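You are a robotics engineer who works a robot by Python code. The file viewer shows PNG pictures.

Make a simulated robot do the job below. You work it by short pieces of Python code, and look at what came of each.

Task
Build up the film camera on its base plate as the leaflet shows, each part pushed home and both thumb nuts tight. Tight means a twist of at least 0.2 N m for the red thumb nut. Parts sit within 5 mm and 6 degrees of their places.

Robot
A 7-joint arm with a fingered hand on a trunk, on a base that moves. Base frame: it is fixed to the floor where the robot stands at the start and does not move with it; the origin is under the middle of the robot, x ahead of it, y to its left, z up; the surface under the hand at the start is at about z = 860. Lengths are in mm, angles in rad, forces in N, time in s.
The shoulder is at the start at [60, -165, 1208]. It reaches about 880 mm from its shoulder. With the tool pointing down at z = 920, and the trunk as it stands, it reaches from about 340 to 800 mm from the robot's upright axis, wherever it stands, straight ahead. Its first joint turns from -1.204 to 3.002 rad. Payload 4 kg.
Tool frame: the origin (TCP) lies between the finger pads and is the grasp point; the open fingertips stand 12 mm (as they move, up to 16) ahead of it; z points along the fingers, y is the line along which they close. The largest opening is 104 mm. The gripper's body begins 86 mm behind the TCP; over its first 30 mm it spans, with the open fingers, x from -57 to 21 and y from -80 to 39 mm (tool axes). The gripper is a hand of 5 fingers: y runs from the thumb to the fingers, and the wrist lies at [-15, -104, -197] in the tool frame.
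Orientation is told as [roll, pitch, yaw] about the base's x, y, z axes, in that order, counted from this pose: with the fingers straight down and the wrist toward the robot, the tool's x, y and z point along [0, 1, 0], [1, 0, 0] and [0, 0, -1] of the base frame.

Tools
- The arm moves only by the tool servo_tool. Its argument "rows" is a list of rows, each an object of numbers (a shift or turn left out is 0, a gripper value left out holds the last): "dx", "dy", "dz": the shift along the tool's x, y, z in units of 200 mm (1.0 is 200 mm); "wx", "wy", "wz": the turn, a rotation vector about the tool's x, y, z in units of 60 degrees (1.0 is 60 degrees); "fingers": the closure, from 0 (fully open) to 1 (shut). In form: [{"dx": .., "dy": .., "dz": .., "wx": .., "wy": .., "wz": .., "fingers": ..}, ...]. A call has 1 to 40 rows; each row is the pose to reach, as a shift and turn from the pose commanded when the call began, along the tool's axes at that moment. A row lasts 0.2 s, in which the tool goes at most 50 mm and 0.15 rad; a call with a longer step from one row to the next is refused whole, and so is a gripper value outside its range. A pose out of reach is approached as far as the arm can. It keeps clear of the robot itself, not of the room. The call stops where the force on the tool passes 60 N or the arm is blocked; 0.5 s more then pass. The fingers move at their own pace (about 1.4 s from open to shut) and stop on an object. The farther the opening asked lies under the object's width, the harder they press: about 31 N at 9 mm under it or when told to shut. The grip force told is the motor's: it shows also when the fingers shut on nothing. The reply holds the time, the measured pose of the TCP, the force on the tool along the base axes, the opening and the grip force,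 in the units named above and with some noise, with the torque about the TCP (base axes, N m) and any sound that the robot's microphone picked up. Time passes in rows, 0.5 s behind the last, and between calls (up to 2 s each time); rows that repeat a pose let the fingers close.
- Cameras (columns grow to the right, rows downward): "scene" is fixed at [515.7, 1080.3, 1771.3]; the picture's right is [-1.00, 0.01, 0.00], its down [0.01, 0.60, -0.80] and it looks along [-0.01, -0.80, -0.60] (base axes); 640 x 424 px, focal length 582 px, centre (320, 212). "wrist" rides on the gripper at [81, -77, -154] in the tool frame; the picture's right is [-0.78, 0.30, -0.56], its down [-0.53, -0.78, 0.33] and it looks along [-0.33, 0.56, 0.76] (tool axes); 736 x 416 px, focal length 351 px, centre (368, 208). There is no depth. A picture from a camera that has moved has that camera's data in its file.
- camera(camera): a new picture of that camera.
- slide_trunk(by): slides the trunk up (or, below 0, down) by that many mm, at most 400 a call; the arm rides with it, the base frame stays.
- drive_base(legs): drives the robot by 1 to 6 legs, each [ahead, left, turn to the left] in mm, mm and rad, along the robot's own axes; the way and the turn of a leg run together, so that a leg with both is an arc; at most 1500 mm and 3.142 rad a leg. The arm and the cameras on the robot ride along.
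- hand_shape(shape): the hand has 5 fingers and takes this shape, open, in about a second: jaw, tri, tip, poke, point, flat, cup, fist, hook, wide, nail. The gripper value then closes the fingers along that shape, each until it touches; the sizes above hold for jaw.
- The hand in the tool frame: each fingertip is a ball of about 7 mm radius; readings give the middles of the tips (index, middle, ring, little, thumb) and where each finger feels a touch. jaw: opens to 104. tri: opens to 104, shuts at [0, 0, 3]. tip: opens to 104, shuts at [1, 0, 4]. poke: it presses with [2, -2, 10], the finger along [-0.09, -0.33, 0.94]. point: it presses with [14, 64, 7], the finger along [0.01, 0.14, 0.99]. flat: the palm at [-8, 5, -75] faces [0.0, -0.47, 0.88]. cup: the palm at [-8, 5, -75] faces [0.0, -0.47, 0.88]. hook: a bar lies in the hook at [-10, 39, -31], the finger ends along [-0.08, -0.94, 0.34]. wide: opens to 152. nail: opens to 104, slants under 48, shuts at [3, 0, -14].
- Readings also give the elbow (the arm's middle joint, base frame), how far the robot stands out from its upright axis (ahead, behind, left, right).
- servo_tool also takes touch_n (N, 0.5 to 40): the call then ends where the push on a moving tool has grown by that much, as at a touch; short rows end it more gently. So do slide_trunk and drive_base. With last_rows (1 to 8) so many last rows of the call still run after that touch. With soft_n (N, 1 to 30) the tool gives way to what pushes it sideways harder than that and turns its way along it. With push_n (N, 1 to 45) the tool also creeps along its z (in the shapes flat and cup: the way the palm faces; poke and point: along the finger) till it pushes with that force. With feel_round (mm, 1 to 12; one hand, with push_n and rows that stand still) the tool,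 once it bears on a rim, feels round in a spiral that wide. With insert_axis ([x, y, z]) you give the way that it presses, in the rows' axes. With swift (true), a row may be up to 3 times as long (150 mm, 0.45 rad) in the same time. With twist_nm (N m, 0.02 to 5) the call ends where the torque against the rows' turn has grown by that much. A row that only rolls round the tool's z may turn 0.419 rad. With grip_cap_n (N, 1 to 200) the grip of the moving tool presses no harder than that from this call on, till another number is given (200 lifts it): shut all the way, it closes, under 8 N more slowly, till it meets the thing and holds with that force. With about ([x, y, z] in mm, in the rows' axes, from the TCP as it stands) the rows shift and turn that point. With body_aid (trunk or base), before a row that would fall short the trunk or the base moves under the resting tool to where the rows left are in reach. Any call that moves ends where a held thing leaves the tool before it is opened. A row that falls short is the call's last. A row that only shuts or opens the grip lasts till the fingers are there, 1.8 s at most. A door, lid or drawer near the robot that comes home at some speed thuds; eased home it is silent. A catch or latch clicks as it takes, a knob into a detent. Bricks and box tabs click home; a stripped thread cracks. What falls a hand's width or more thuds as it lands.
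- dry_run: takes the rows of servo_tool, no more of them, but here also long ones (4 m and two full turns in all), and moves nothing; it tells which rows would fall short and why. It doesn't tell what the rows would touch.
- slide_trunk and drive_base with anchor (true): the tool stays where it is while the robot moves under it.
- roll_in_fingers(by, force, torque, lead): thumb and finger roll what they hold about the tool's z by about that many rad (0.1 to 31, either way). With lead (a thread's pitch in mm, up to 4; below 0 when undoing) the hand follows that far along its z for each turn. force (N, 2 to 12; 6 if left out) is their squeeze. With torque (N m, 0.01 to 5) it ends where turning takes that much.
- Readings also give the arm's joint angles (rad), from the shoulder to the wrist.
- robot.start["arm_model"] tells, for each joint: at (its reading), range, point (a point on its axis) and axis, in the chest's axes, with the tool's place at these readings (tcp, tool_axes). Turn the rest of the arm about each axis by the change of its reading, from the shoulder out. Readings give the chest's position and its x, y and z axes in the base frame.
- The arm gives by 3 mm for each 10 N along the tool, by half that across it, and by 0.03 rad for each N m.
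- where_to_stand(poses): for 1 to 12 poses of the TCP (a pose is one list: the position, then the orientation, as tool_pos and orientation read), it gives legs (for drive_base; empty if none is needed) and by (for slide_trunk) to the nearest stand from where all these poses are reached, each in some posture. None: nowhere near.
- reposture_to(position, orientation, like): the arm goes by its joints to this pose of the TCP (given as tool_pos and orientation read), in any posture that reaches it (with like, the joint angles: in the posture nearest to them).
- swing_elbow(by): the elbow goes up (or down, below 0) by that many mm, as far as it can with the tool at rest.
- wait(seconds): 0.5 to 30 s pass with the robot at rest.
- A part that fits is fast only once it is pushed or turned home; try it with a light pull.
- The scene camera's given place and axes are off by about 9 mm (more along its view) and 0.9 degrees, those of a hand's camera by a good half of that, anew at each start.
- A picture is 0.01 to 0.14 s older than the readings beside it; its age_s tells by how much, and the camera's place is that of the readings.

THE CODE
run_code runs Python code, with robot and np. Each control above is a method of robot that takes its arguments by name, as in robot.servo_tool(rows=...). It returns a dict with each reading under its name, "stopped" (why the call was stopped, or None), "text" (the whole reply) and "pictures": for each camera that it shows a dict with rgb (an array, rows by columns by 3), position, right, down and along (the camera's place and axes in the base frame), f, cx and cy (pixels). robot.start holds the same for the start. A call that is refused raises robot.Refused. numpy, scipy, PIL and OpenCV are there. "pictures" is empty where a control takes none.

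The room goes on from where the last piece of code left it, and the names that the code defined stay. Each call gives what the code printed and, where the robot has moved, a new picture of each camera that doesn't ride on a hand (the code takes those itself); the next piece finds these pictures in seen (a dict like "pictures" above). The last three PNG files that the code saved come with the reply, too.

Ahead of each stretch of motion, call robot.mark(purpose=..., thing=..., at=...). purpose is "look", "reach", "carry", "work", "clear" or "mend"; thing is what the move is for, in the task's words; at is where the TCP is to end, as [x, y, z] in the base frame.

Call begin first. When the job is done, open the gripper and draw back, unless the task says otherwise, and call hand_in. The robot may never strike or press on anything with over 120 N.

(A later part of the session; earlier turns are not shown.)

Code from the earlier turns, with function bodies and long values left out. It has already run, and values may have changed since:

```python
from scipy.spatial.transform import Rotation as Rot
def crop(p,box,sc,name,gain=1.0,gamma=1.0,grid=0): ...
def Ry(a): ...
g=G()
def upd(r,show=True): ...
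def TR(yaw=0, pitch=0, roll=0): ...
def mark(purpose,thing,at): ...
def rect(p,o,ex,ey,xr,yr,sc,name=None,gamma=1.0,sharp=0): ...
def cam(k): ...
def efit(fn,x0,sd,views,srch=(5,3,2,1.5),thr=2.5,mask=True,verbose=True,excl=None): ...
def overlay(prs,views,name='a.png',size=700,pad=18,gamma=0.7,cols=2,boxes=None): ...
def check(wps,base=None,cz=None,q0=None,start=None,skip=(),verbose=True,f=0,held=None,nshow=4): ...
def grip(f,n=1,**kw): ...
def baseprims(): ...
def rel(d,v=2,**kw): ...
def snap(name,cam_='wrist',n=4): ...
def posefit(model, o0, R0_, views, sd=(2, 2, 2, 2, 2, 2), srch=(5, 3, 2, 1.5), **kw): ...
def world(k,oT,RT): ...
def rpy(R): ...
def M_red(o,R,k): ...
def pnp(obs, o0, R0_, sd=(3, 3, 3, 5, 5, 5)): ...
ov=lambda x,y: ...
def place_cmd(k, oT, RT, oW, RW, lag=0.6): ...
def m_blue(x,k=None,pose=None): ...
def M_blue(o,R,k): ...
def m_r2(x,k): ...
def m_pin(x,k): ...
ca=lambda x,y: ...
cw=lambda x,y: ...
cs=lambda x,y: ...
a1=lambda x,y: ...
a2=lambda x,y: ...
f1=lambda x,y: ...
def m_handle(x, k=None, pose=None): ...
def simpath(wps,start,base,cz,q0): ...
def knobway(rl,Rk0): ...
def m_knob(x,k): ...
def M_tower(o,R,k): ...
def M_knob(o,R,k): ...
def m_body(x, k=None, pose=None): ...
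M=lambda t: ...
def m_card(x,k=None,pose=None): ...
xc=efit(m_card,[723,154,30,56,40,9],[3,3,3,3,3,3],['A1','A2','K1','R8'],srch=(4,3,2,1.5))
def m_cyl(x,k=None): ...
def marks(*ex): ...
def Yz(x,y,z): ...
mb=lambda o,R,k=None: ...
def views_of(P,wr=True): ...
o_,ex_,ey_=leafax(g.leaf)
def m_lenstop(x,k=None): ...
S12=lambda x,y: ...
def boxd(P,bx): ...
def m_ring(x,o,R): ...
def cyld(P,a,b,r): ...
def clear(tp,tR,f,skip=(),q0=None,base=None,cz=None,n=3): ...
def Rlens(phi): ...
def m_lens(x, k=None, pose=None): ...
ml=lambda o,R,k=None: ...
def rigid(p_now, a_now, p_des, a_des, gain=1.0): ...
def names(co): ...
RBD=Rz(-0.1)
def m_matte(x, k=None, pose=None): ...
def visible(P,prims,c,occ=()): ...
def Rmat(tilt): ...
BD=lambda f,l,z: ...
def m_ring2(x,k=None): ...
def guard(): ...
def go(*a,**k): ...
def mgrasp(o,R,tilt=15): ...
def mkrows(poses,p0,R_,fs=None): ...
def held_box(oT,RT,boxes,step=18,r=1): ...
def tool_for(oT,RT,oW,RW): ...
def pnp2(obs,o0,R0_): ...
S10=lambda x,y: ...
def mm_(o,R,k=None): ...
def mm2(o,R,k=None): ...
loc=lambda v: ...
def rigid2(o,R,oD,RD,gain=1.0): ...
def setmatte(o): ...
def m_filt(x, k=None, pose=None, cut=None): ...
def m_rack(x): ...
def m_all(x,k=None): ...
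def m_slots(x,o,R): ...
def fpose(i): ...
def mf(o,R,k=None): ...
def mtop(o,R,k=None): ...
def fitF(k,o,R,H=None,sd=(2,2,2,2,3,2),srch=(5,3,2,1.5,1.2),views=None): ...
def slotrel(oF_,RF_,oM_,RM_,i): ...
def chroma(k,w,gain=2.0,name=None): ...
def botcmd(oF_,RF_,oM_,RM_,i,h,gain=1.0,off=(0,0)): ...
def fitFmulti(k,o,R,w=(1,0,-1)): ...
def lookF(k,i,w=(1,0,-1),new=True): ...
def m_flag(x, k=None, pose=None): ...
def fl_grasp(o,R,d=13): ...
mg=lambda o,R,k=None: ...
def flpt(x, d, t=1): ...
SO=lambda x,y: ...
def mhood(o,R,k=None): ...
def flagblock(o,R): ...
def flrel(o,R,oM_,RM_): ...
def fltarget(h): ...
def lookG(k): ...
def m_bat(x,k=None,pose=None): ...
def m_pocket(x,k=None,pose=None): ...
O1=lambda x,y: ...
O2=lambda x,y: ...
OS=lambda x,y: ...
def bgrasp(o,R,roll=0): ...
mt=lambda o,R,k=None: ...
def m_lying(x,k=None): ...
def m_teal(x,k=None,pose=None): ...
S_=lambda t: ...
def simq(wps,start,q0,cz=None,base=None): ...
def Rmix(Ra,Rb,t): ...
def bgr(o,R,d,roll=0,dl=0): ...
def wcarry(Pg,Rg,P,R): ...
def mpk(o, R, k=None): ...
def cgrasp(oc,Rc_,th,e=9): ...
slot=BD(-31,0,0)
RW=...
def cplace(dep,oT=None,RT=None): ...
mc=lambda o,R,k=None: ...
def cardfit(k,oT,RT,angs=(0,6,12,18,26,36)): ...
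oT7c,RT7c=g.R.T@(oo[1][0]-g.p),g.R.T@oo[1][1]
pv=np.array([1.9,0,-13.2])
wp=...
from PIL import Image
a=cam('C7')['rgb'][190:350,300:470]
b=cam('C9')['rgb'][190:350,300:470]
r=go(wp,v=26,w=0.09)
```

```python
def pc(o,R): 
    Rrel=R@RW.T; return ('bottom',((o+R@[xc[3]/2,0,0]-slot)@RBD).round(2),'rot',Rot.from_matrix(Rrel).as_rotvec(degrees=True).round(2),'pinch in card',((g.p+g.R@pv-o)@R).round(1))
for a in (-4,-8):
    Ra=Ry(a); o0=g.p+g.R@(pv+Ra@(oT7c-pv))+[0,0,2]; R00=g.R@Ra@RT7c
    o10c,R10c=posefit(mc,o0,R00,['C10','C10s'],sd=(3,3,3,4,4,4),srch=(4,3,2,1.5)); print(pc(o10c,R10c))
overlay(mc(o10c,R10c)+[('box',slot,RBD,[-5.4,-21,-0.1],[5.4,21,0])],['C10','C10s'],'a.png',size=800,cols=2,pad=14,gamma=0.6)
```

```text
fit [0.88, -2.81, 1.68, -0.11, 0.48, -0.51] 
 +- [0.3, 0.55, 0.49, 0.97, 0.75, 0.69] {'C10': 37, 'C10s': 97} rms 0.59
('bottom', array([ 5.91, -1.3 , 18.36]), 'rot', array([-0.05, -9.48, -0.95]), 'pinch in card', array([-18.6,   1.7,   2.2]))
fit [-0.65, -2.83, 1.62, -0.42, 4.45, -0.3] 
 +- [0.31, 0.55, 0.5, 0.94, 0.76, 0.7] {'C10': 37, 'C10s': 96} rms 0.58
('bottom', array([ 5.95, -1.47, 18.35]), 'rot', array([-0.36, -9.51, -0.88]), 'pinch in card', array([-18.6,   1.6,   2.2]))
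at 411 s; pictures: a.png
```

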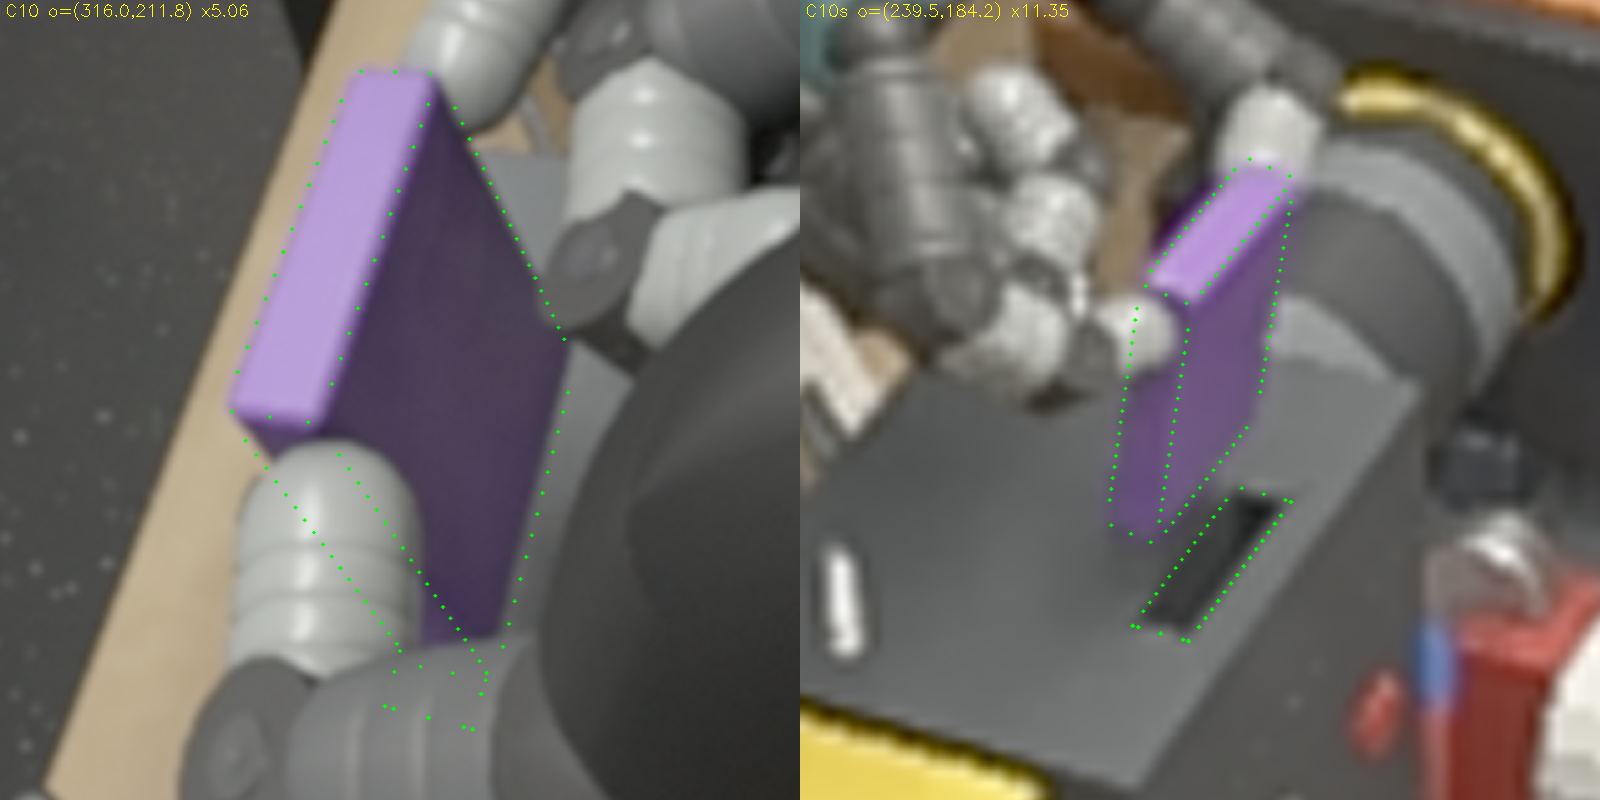

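```python
oT10,RT10=g.R.T@(o10c-g.p),g.R.T@R10c
oD=slot+RW@[-xc[3]/2-3,0,0]
Pd,Rd=rigid2(o10c,R10c,oD,RW)
g.shape='tip'; check([(Pd,Rd)],f=0.62); print(clear(Pd+[0,0,-14],Rd,0.62),clear(Pd+[0,0,-20],Rd,0.62)); g.shape='nail'
r=go([(Pd,Rd)],v=7,w=0.05,touch_n=3)
snap('C11'); snap('C11s','scene',10)
o11c,R11c=posefit(mc,g.p+g.R@oT10,g.R@RT10,['C11','C11s'],sd=(2,2,2,3,3,3),srch=(3,2,1.5)); print(pc(o11c,R11c))
msl=[('box',slot,RBD,[-5.4,-21,-0.1],[5.4,21,0])]
overlay(mc(o11c,R11c)+msl,['C11','C11s'],'a.png',size=800,cols=2,pad=14,gamma=0.6)
```

```text
ik err 0.000 margin (0.48, 5) q [ 1.15  0.28 -1.4   1.1   2.39 -1.3  -0.43] elbow [ 473.   10. 1217.]
    arm [('flag', 30, 11, 0.75), ('stud1', 38, 22, 0.75), ('body', 44, 22, 0.75), ('ring', 57, 22, 0.75)]
    hand [('stud2', 16, 44, 0.75), ('body', 21, 44, 0.75), ('stud1', 28, 57, 0.75), ('bat', 45, 44, 0.75)]
(array([ 1.13278616,  0.26599157, -1.40536537,  1.07428232,  2.38409289,
       -1.30398513, -0.46087199]), np.float64(0.0), np.float64(0.48), [[(7, 'body'), (12, 'stud2'), (15, 'stud1')], [(21, 'flag'), (28, 'stud1'), (31, 'body')]]) (array([ 1.12486993,  0.2605131 , -1.40724984,  1.06070899,  2.3818563 ,
       -1.30564491, -0.47324921]), np.float64(0.0), np.float64(0.48), [[(1, 'body'), (10, 'stud1'), (12, 'stud2')], [(16, 'flag'), (23, 'stud1'), (25, 'body')]])
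t 412.9 p [ 459.3  385.4 1080.7] rpy [58.3 -3.  90.9] F [ 0.7 -0.  -0.1] T [-0.   -0.02 -0.04] open 35.1 grip 4.1 | stop: None
    touch: [[1.2, 19.8, -14.3], -, -, -, [2.2, -19.4, -13.0]] | joints allow a turn about the tool's z of: [2.618, -0.873] | stops so far: 1
fit [0.13, -0.21, 0.34, 0.07, -1.09, 0.1] 
 +- [0.33, 0.53, 0.45, 0.95, 0.79, 0.75] {'C11': 36, 'C11s': 99} rms 0.57
('bottom', array([ 1.59, -2.12,  3.28]), 'rot', array([ 0.12, -1.5 ,  0.46]), 'pinch in card', array([-18.2,   1.9,   2.4]))
at 413 s; pictures: scene, a.png
```

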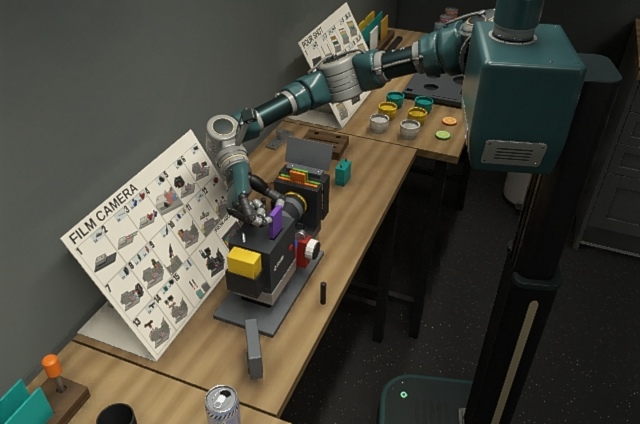

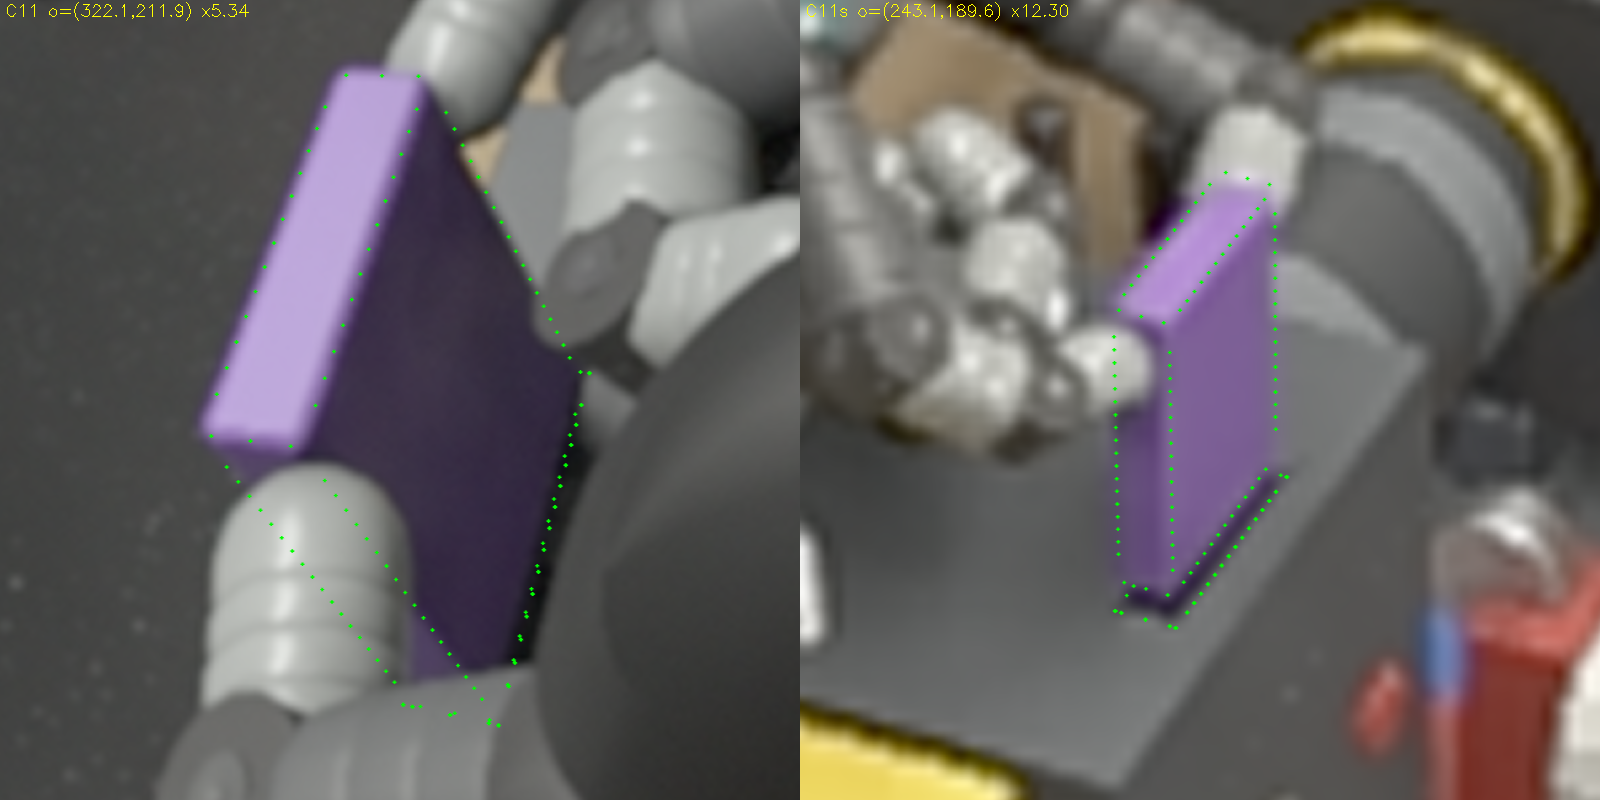

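```python
def mslot(x,k=None): 
    o=slot+RBD@[x[0],x[1],0]; return [('box',o,RBD,[-x[2]/2,-x[3]/2,-0.1],[x[2]/2,x[3]/2,0])]
for vs in (['C0s'],['C10s'],['T18s'],['C0s','C10s','T18s','T15s']):
    xsl=efit(mslot,np.array([0,0,10.8,42.]),(2,2,1,2),vs,srch=(2,1.5,1.2))
crop(cam('C11'),(400,260,470,350),11,'a.png',gamma=0.45)
crop(cam('C11s'),(260,215,290,248),26,'b.png',gamma=0.6)
overlay(mslot(xsl),['C0s','C10s'],'c.png',size=600,cols=2,pad=6,gamma=0.6)
```

```text
fit [0.33, -0.67, 10.02, 39.7] 
 +- [0.45, 1.22, 0.83, 2.18] {'C0s': 57} rms 0.46
fit [0.44, -0.43, 10.33, 39.74] 
 +- [0.49, 1.24, 0.9, 2.2] {'C10s': 57} rms 0.51
fit [0.28, -0.64, 9.8, 39.39] 
 +- [0.46, 1.22, 0.84, 2.18] {'T18s': 57} rms 0.48
fit [0.31, -0.41, 9.77, 38.8] 
 +- [0.24, 0.64, 0.47, 1.24] {'C0s': 54, 'C10s': 54, 'T18s': 54, 'T15s': 54} rms 0.46
at 413 s; pictures: a.png, b.png, c.png
```

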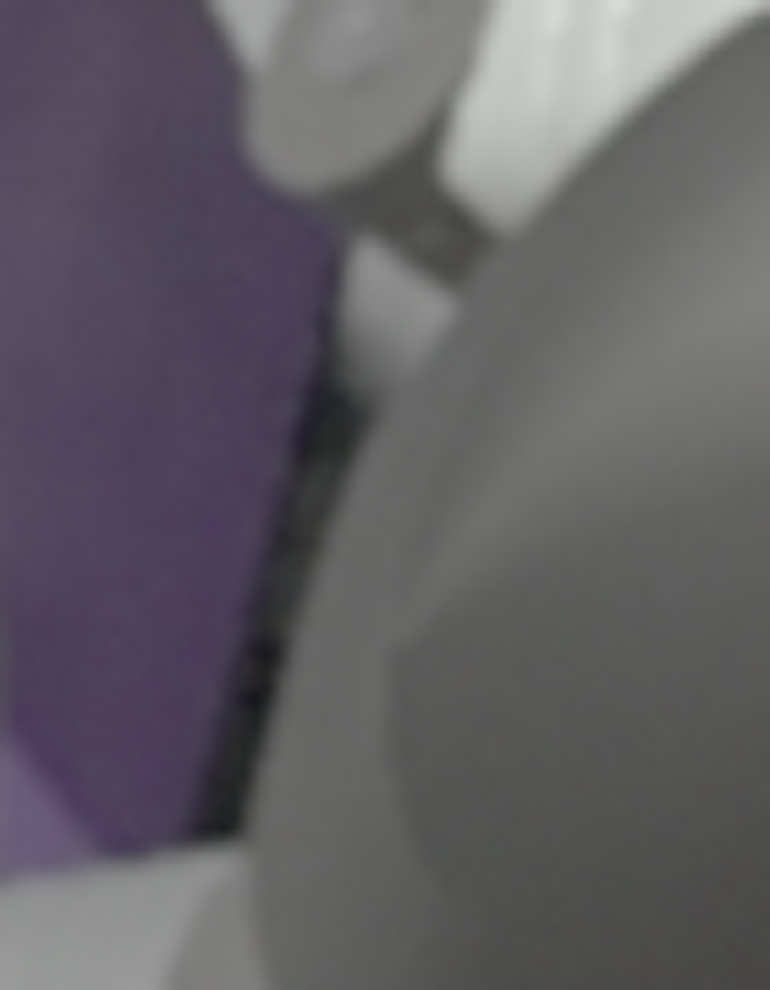

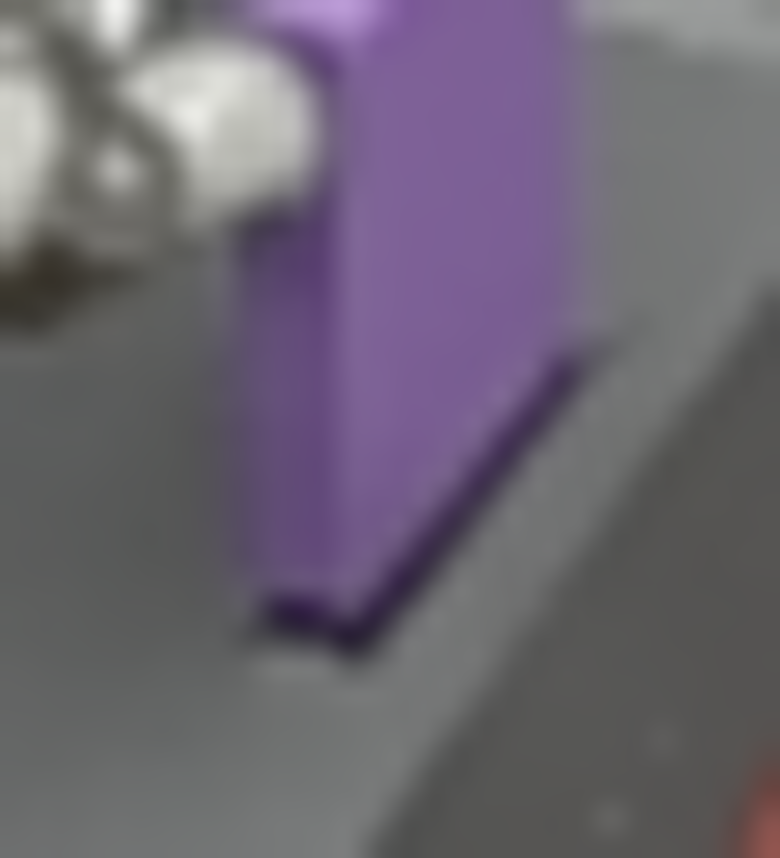

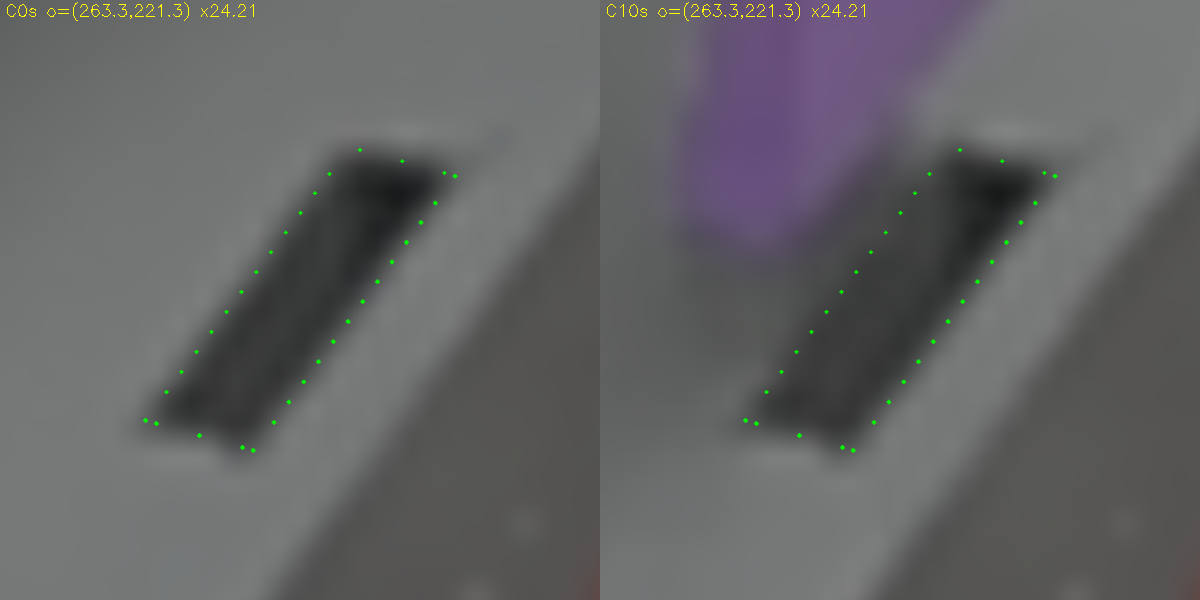

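```python
oT11,RT11=g.R.T@(o11c-g.p),g.R.T@R11c
oD=slot+RBD@[0.3,-1.3,0]+RW@[-xc[3]/2-2.2,0,0]
Pd,Rd=rigid2(o11c,R11c,oD,RW)
print(Pd-g.cp)
r=go([(Pd,Rd),(Pd+[0,0,-15],Rd)],v=2.2,rnd=0.5,ease=False,touch_n=2.2)
snap('C12'); snap('C12s','scene',10)
o12c,R12c=posefit(mc,g.p+g.R@oT11,g.R@RT11,['C12','C12s'],sd=(1.5,1.5,1.5,3,3,3),srch=(3,2,1.5)); print(pc(o12c,R12c))
overlay(mc(o12c,R12c)+msl,['C12','C12s'],'a.png',size=800,cols=2,pad=14,gamma=0.6)
```

```text
[-0.26146294  0.94541406 -0.93739711]
t 414.5 p [ 459.9  385.6 1075.3] rpy [59.8 -2.9 90.1] F [ 1.2 -0.7 -0.4] T [-0.04  0.02 -0.05] open 34.9 grip 3.6 | stop: stopped in row 5: the force on the tool changed by as much as was asked; the commanded pose now lies on the row's line, as far along as the tool got
    touch: [[2.1, 19.7, -13.7], -, -, -, [2.2, -21.1, -13.7]] | joints allow a turn about the tool's z of: [2.618, -0.698] | stops so far: 1 | stopped in row 5: the force on the tool changed by as much as was asked; the commanded pose now lies on the row's line, as far along as the tool got
fit [0.04, 0.08, -0.16, 0.08, 0.5, 0.78] 
 +- [0.37, 0.55, 0.43, 0.91, 0.82, 0.68] {'C12': 38, 'C12s': 98} rms 0.53
('bottom', array([ 1.07, -1.99, -2.5 ]), 'rot', array([0.12, 0.49, 0.51]), 'pinch in card', array([-18.4,   1.8,   2.2]))
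at 414 s; pictures: scene, a.png
```

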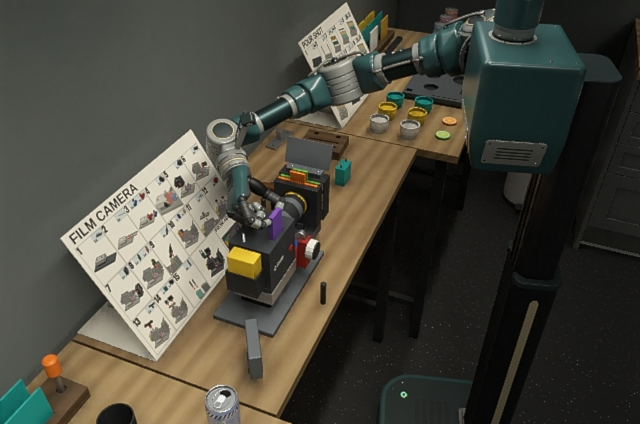

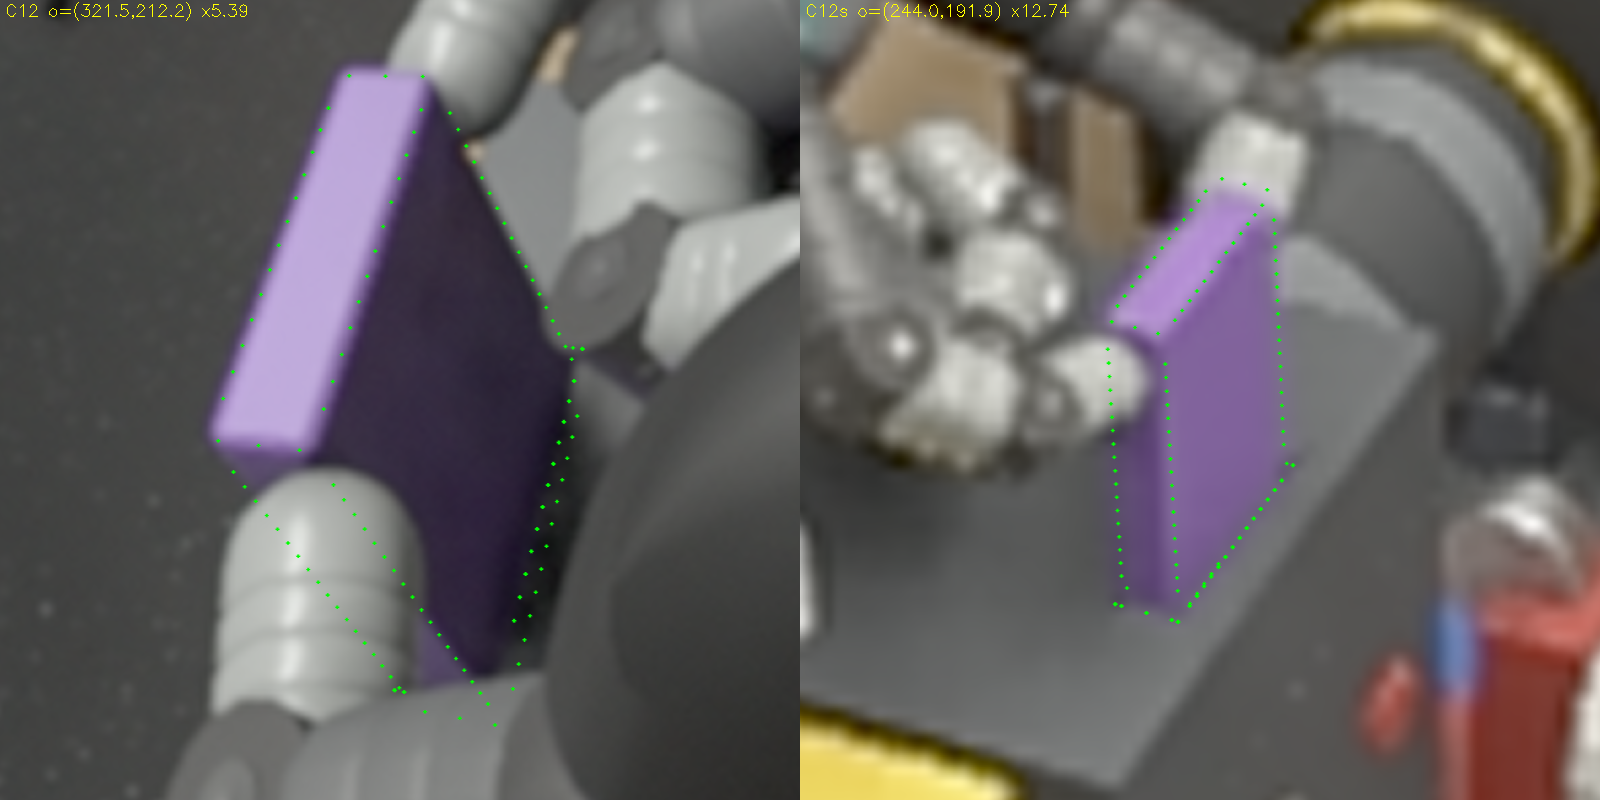

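```python
r=rel([0,0,-11],v=1.6,touch_n=3.2)
snap('C13'); snap('C13s','scene',10)
o13c,R13c=posefit(mc,g.p+g.R@oT11,g.R@RT11,['C13','C13s'],sd=(1.5,1.5,1.5,3,3,3),srch=(3,2,1.5)); print(pc(o13c,R13c))
overlay(mc(o13c,R13c)+msl,['C13','C13s'],'a.png',size=800,cols=2,pad=14,gamma=0.6)
```

```text
t 416.2 p [ 459.   386.6 1063.8] rpy [59.8 -2.9 90.1] F [-0.3  0.8 -0.6] T [-0.01 -0.   -0.01] open 35.2 grip 3.9 | stop: None
    touch: [[1.4, 19.3, -13.9], -, -, -, [2.0, -20.1, -13.0]] | joints allow a turn about the tool's z of: [2.618, -0.698] | stops so far: 1
    tips [1.7, 25.0, -13.9] [1.2, -26.5, -14.7] [[1.4, 19.3, -13.9], None, None, None, [2.0, -20.1, -13.0]]
fit [-0.41, 0.78, -0.75, 1.79, 1.83, -0.24] 
 +- [0.34, 0.5, 0.42, 0.9, 0.79, 0.7] {'C13': 38, 'C13s': 97} rms 0.52
('bottom', array([ -1.  ,   0.56, -14.56]), 'rot', array([ 1.83,  1.83, -0.51]), 'pinch in card', array([-19. ,   1.7,   2.2]))
at 416 s; pictures: scene, a.png
```

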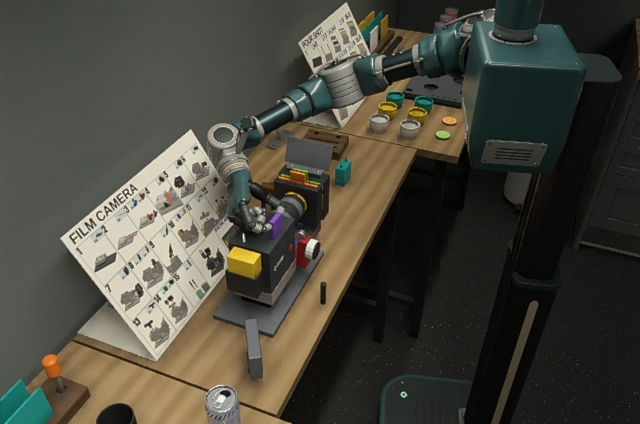

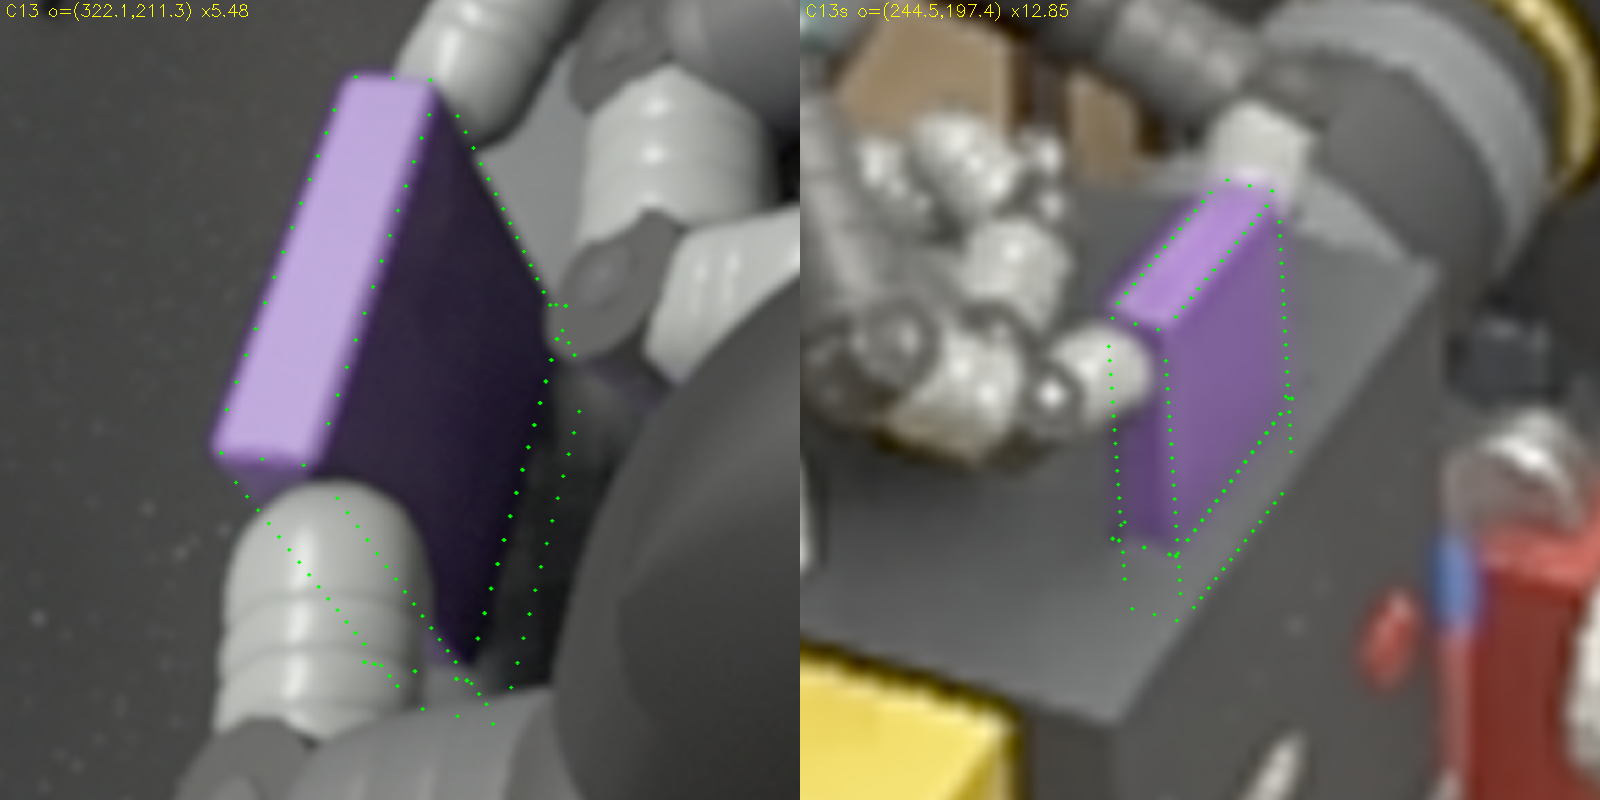

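```python
tn=np.array([2.5,0,-14.])
Rq=TR(90,0,30)
def tipat(z,R=Rq): return np.array([slot[0]+0.3,slot[1]-0.5,z])-R@tn
mark('work','card',tipat(1066))
r=grip(0.53); print(r.get('sound'))
snap('C14s','scene',8)
g.shape='tip'
w1=[(g.cp+[0,0,24],g.cR),(tipat(1100),Rq)]
q=check(w1,f=0.6); check([(tipat(1060),Rq)],start=w1[-1],q0=q,f=1.0); g.shape='nail'
overlay(mc(slot+RW@[-xc[3]/2+35,0,0],RW),['C14s'],'a.png',size=700,cols=1,pad=14,gamma=0.6)
```

```text
t 417.7 p [ 459.   386.5 1064. ] rpy [59.8 -2.9 90. ] F [ 0.1 -0.4  1.3] T [ 0.01 -0.03  0.  ] open 49.3 grip 0.0 | stop: None
    mean force: [-0.07, 0.03, -0.28] | joints allow a turn about the tool's z of: [2.618, -0.698] | stops so far: 1
None
ik err 0.000 margin (0.49, 5) q [ 1.32  0.4  -1.51  1.51  2.   -1.   -0.25] elbow [ 489.  -28. 1272.]
    arm [('flag', 21, 11, 0.0), ('stud1', 30, 22, 0.0), ('body', 35, 22, 0.0), ('ring', 47, 22, 0.0)]
    hand [('body', 13, 44, 0.0), ('stud2', 13, 44, 0.0), ('stud1', 21, 57, 0.0), ('ring', 41, 52, 0.0)]
ik err 0.000 margin (0.79, 2) q [ 1.26  0.39 -1.53  1.47  1.98 -0.96 -0.31] elbow [ 484.  -25. 1251.]
    arm [('stud1', 36, 22, 0.75), ('body', 52, 22, 0.75), ('ring', 61, 22, 0.75), ('flag', 65, 12, 0.75)]
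    hand [('body', -5, 52, 0.75), ('stud2', 15, 44, 0.75), ('stud1', 22, 57, 0.75), ('ring', 39, 57, 0.75)]
at 418 s; pictures: scene, a.png
```

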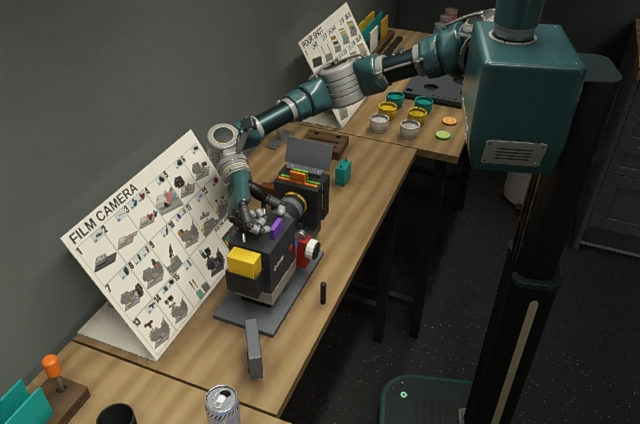

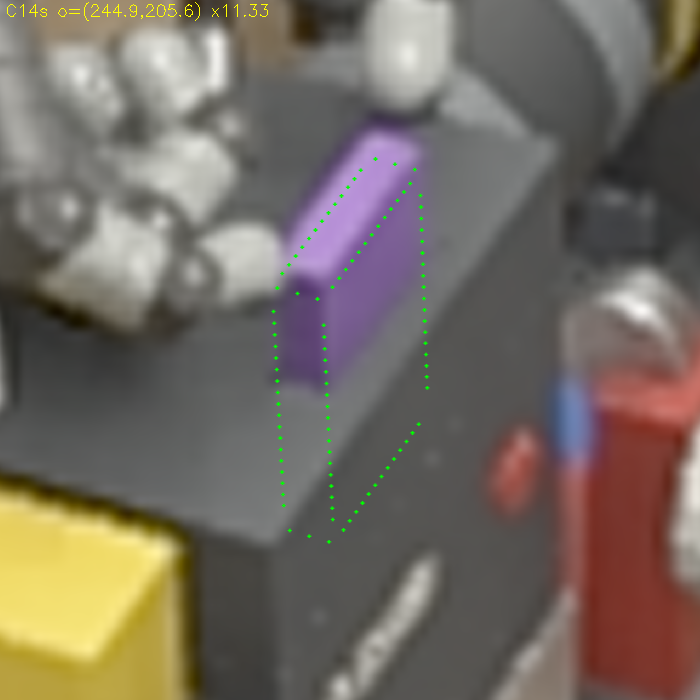

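```python
Rq=TR(90,0,35)
w1=[(g.cp+[0,0,13],g.cR),(tipat(1086,Rq),Rq)]
r=go(w1,v=12,w=0.1,rnd=8,f=0.98,fspan=(0.55,1),hold=2,grip_cap_n=10)
print(r['fingertips'])
snap('C15s','scene',6); snap('C15')
tp=np.array(r['fingertips'])@g.R.T+g.p; print(((tp-slot)@RBD).round(1)[[0,4]])
overlay(mc(slot+RW@[-xc[3]/2+31,0,0],RW),['C15','C15s'],'a.png',size=700,cols=2,pad=14,gamma=0.6)
```

```text
t 421.9 p [ 460.4  384.5 1073.8] rpy [35.2  0.3 90.2] F [-0.2  0.2 -0.2] T [0.02 0.01 0.  ] open 2.9 grip 0.2 | stop: None
    mean force: [-0.07, -0.05, 0.12] | joints allow a turn about the tool's z of: [3.142, -1.396] | stops so far: 1
[[3.8, 7.3, -14.1], [-9.1, -4.1, -46.5], [-25.7, -6.9, -54.8], [-35.8, -8.3, -61.7], [3.0, -9.2, -16.8]]
[[ -1.3   6.4  47.6]
 [  1.  -10.1  49.4]]
at 422 s; pictures: scene, a.png
```

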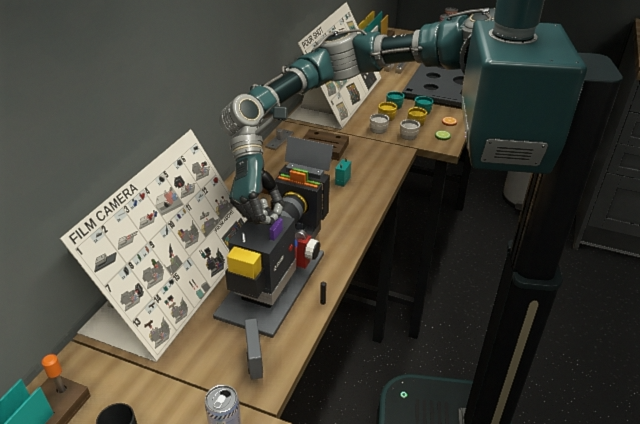

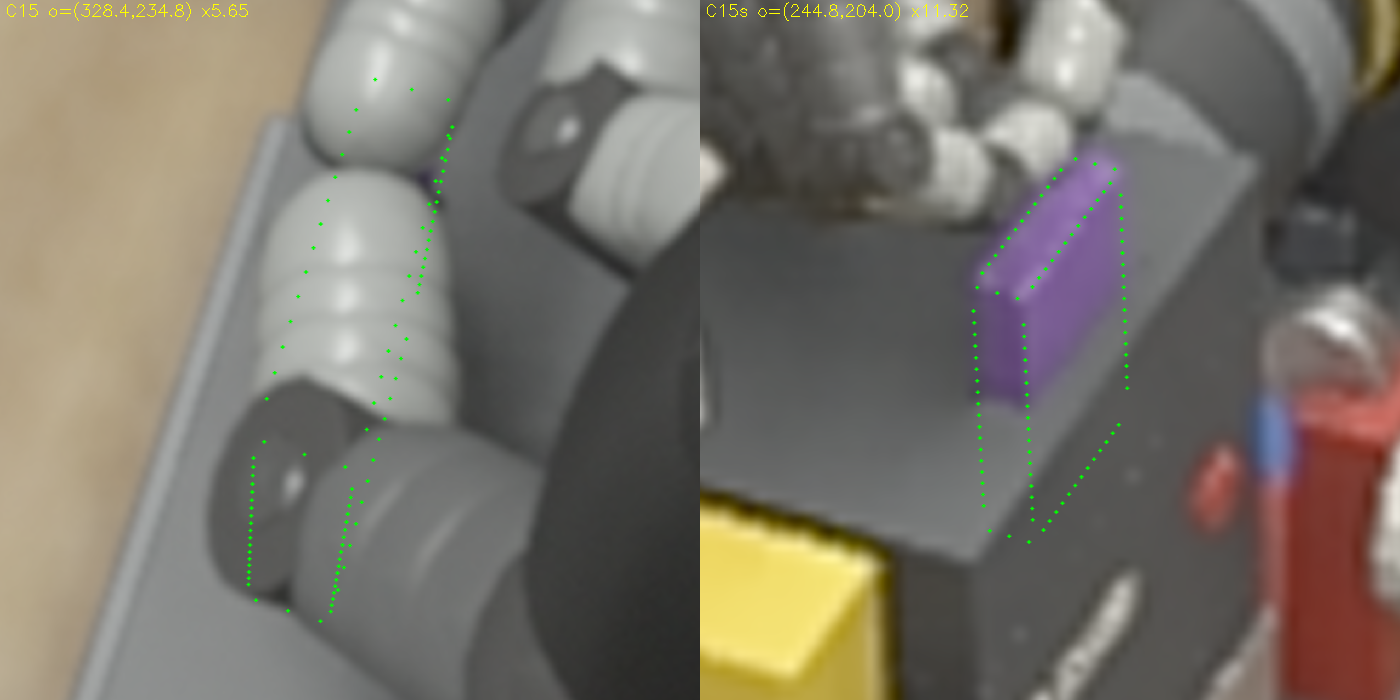

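```python
r=rel([0,0.8,-25],v=3,touch_n=10)
tp=np.array(r['fingertips'])@g.R.T+g.p; print(((tp-slot)@RBD).round(1)[[0,4]])
print([None if t is None else ((g.p+g.R@np.array(t)-slot)@RBD).round(1) for t in (r.get('touch') or [])])
snap('C16s','scene',6)
overlay(mc(slot+RW@[-xc[3]/2+31,0,0],RW),['C16s'],'a.png',size=700,cols=1,pad=14,gamma=0.6)
```

```text
t 424.1 p [ 460.   386.5 1061.1] rpy [35.2  0.2 90.2] F [-0.4  0.1  4.5] T [-0.01 -0.03  0.  ] open 1.0 grip 0.1 | stop: stopped in row 8: the force on the tool changed by as much as was asked; the commanded pose now lies on the row's line, as far along as the tool got
    touch: [[-2.4, 11.1, -7.3], -, -, -, [-2.3, -10.0, -7.3]] | joints allow a turn about the tool's z of: [2.967, -1.222] | stops so far: 1 | stopped in row 8: the force on the tool changed by as much as was asked; the commanded pose now lies on the row's line, as far along as the tool got
    tips [3.5, 7.9, -12.5] [2.9, -8.8, -14.6] [[-2.4, 11.1, -7.3], None, None, None, [-2.3, -10.0, -7.3]]
[[-2.5  9.1 33.4]
 [-0.7 -7.6 34.8]]
[array([-0.7, 12.2, 25.7]), None, None, None, array([-0.6, -8.9, 25.9])]
at 424 s; pictures: scene, a.png
```

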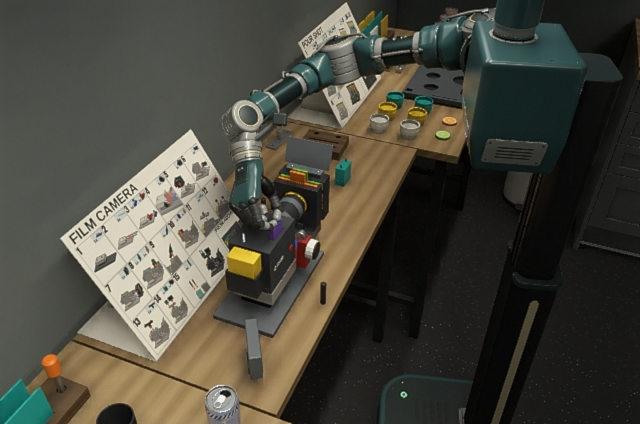

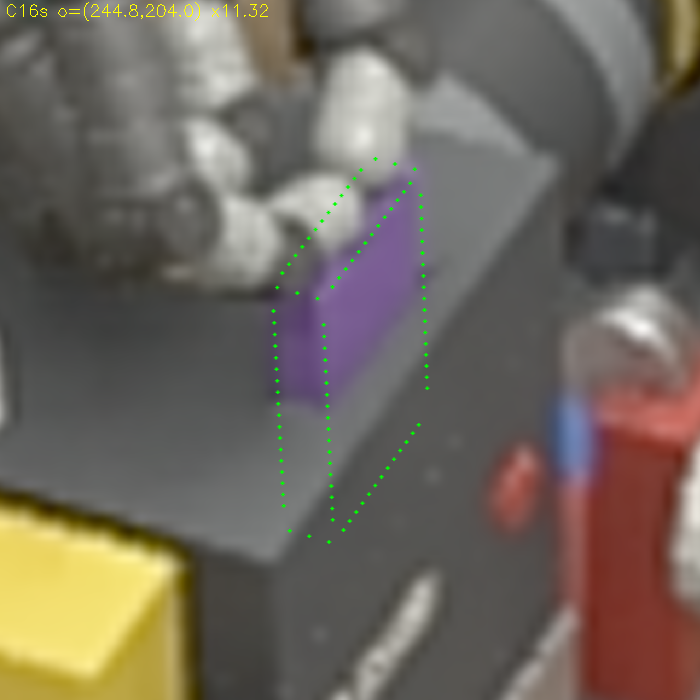

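```python
r=rel([0,0,-5],v=1.0,touch_n=13)
tp=np.array(r['fingertips'])@g.R.T+g.p; print(((tp-slot)@RBD).round(1)[[0,4]])
print([None if t is None else ((g.p+g.R@np.array(t)-slot)@RBD).round(1) for t in (r.get('touch') or [])])
```

```text
t 425.6 p [ 460.9  386.2 1060.2] rpy [35.1 -0.1 90. ] F [0.7 0.5 9.8] T [ 0.02 -0.06 -0.02] open 4.2 grip 8.0 | stop: None
    touch: [[-0.7, 10.5, -9.0], -, -, -, [-0.4, -10.9, -9.0]] | joints allow a turn about the tool's z of: [2.967, -1.222] | stops so far: 1
    tips [4.7, 8.4, -15.1] [2.6, -9.3, -16.2] [[-0.7, 10.5, -9.0], None, None, None, [-0.4, -10.9, -9.0]]
[[-1.   9.1 35.4]
 [ 1.3 -8.6 35. ]]
[array([-0.1, 11.2, 27.3]), None, None, None, array([ -0.3, -10.2,  27.4])]
at 426 s; pictures: scene
```

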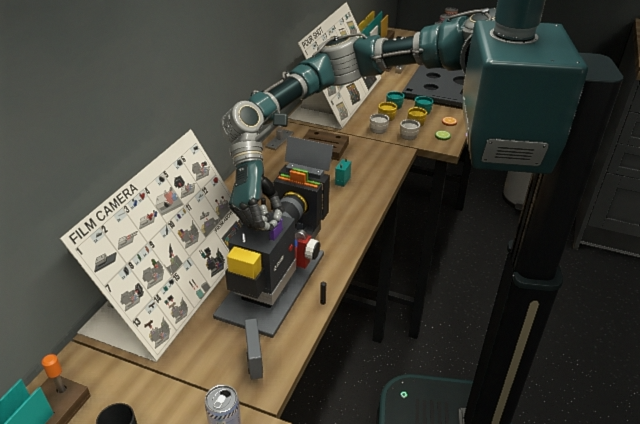

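```python
r=rel([0,0,-6],v=1.5,touch_n=11)
tp=np.array(r['fingertips'])@g.R.T+g.p; print(((tp-slot)@RBD).round(1)[[0,4]])
print([None if t is None else ((g.p+g.R@np.array(t)-slot)@RBD).round(1) for t in (r.get('touch') or [])])
snap('C17s','scene',6)
overlay(mc(slot+RW@[-xc[3]/2+31,0,0],RW),['C17s'],'a.png',size=700,cols=1,pad=14,gamma=0.6)
```

```text
t 427.4 p [ 462.3  388.  1059.7] rpy [35.  -0.3 90.2] F [-0.5 -0.1  3. ] T [-0.02 -0.04 -0.02] open 1.2 grip 4.7 | stop: stopped in row 4: the force on the tool changed by as much as was asked; the commanded pose now lies on the row's line, as far along as the tool got
    touch: [-, -, -, -, [0.5, -4.2, -12.8]] | joints allow a turn about the tool's z of: [2.967, -1.222] | stops so far: 1 | stopped in row 4: the force on the tool changed by as much as was asked; the commanded pose now lies on the row's line, as far along as the tool got
    tips [3.8, 5.6, -15.1] [4.7, -7.5, -16.9] [None, None, None, None, [0.5, -4.2, -12.8]]
[[ 1.1  8.1 34.4]
 [ 1.4 -5.  36.3]]
[None, None, None, None, array([ 2.5, -1.6, 30.6])]
at 427 s; pictures: scene, a.png
```

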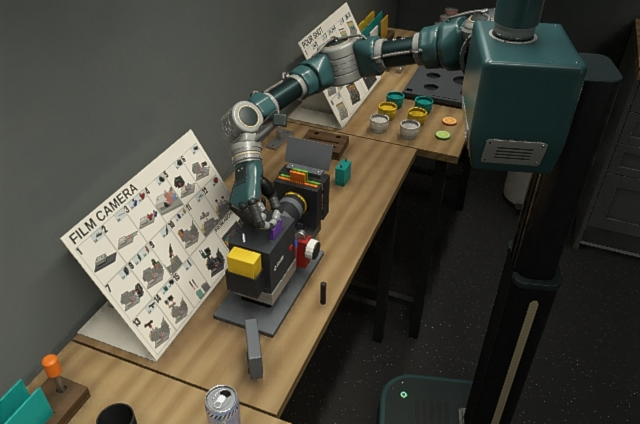

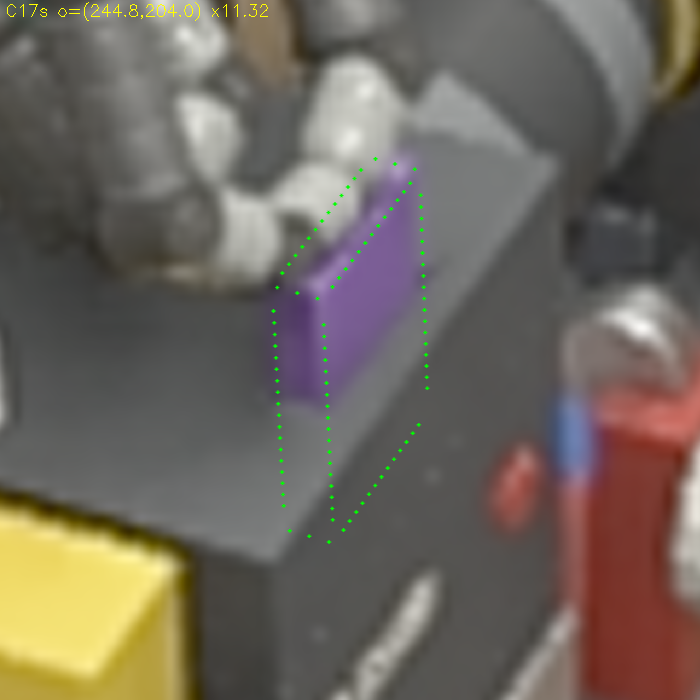

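```python
print(o_,ex_,ey_)
cen=o_+ex_*100+ey_*100
print([v for v in views_of(np.array([660,330,945.])) if v[2]<420 and v[3]==''])
print(views_of(np.array([760,-200,865.])))
```

```text
[611.5819629  634.02034495 868.98597454] [-1.75488203e-04 -9.99999981e-01  8.92766183e-05] [ 4.99946248e-01 -1.04160791e-05  8.66056435e-01]
[('L1', [136.0, 244.0], 240, ''), ('L2', [233.0, 280.0], 231, ''), ('R11', [395.0, 49.0], 247, ''), ('R12', [394.0, 47.0], 247, ''), ('R16', [446.0, 44.0], 312, ''), ('F3', [614.0, 156.0], 381, ''), ('U4', [397.0, 8.0], 269, ''), ('N3', [156.0, 145.0], 351, ''), ('N4', [165.0, 120.0], 310, ''), ('N5', [162.0, 106.0], 293, ''), ('N6', [163.0, 107.0], 295, ''), ('N7', [174.0, 132.0], 356, ''), ('G8', [278.0, 118.0], 379, ''), ('G9', [276.0, 117.0], 380, ''), ('H5', [262.0, 108.0], 382, ''), ('C1', [486.0, 134.0], 348, ''), ('C2', [538.0, 121.0], 331, ''), ('C3', [515.0, 120.0], 338, ''), ('C4', [553.0, 108.0], 327, ''), ('C5', [569.0, 111.0], 325, ''), ('C6', [570.0, 112.0], 325, ''), ('C7', [530.0, 116.0], 330, ''), ('C8', [531.0, 117.0], 331, ''), ('C9', [531.0, 117.0], 331, '')]
[('W0', [295.0, 163.0], 486, ''), ('A1', [366.0, 183.0], 588, ''), ('A2', [481.0, 350.0], 587, 'hand'), ('R0', [436.0, 306.0], 642, 'hand'), ('R1', [424.0, 269.0], 433, ''), ('R2', [423.0, 270.0], 433, ''), ('R3', [504.0, 316.0], 557, 'hand'), ('R4', [614.0, 318.0], 616, 'hand'), ('R5', [592.0, 290.0], 623, 'hand'), ('R6', [560.0, 271.0], 631, 'hand'), ('R6b', [560.0, 271.0], 631, 'hand'), ('R7', [560.0, 271.0], 632, 'hand'), ('R8', [656.0, 227.0], 583, 'hand'), ('R9', [605.0, 271.0], 603, 'hand'), ('R10', [615.0, 269.0], 633, 'hand'), ('R11', [636.0, 286.0], 682, 'hand'), ('R12', [637.0, 287.0], 681, 'hand'), ('R13', [430.0, 321.0], 377, 'hand'), ('R14', [595.0, 256.0], 636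, 'hand'), ('R15', [613.0, 275.0], 652, 'hand'), ('R16', [639.0, 298.0], 727, 'hand'), ('U2', [592.0, 224.0], 575, 'hand'), ('U3', [597.0, 222.0], 579, 'hand'), ('U4', [649.0, 265.0], 681, 'hand'), ('K1', [545.0, 383.0], 399, ''), ('Y1', [488.0, 161.0], 585, 'hand'), ('Y2', [510.0, 147.0], 568, 'hand'), ('Y3', [494.0, 158.0], 580, 'hand'), ('Y4', [482.0, 173.0], 579, 'hand'), ('Y5', [595.0, 317.0], 829, 'hand'), ('Y6', [605.0, 316.0], 819, 'hand'), ('Y7', [606.0, 317.0], 819, 'hand'), ('G1', [361.0, 190.0], 388, ''), ('G2', [373.0, 175.0], 365, ''), ('G3', [373.0, 175.0], 365, ''), ('G4', [551.0, 291.0], 741, 'hand'), ('G4c', [551.0, 291.0], 741, 'hand'), ('G5', [559.0, 288.0], 735, 'hand'), ('G5c', [559.0, 288.0], 735, 'hand'), ('G6', [559.0, 287.0], 735, 'hand'), ('G6c', [559.0, 287.0], 735, 'hand'), ('G7', [567.0, 285.0], 722, 'hand'), ('G7c', [567.0, 285.0], 722, 'hand'), ('G8', [610.0, 273.0], 676, 'hand'), ('G9', [610.0, 271.0], 675, 'hand'), ('H1', [341.0, 178.0], 384, ''), ('H2', [350.0, 164.0], 362, ''), ('H3', [350.0, 164.0], 362, ''), ('H4', [542.0, 287.0], 733, 'hand'), ('H4c', [542.0, 287.0], 733, 'hand'), ('H5', [592.0, 271.0], 670, 'hand'), ('T1', [546.0, 323.0], 545, 'hand'), ('T2', [572.0, 314.0], 532, 'hand'), ('T3', [545.0, 323.0], 644, 'hand'), ('T11', [495.0, 189.0], 557, 'hand'), ('T12', [523.0, 172.0], 536, 'hand'), ('T13', [523.0, 172.0], 536, 'hand'), ('T14', [503.0, 179.0], 546, 'hand'), ('T15', [559.0, 324.0], 920, 'hand'), ('T16', [559.0, 324.0], 906, 'hand'), ('T17', [578.0, 318.0], 894, 'hand'), ('T18', [581.0, 318.0], 891, 'hand'), ('C0', [555.0, 352.0], 935, 'hand')]
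at 427 s; pictures: none, as the robot has not moved
```

```python
rect(cam('L2'),o_,ex_,ey_,(130,430),(0,200),5,'a.png',gamma=0.9,sharp=1)
rect(cam('L1'),o_,ex_,ey_,(130,430),(0,200),5,'b.png',gamma=0.9,sharp=1)
pl=[('box',np.array([760,-200,860.]),np.eye(3),[-25,-60,0],[25,60,6])]
overlay(pl,['W0','G2','H2','K1','R1','A1'],'c.png',size=520,cols=3,pad=12,gamma=0.6)
```

```text
at 427 s; pictures: a.png, b.png, c.png
```

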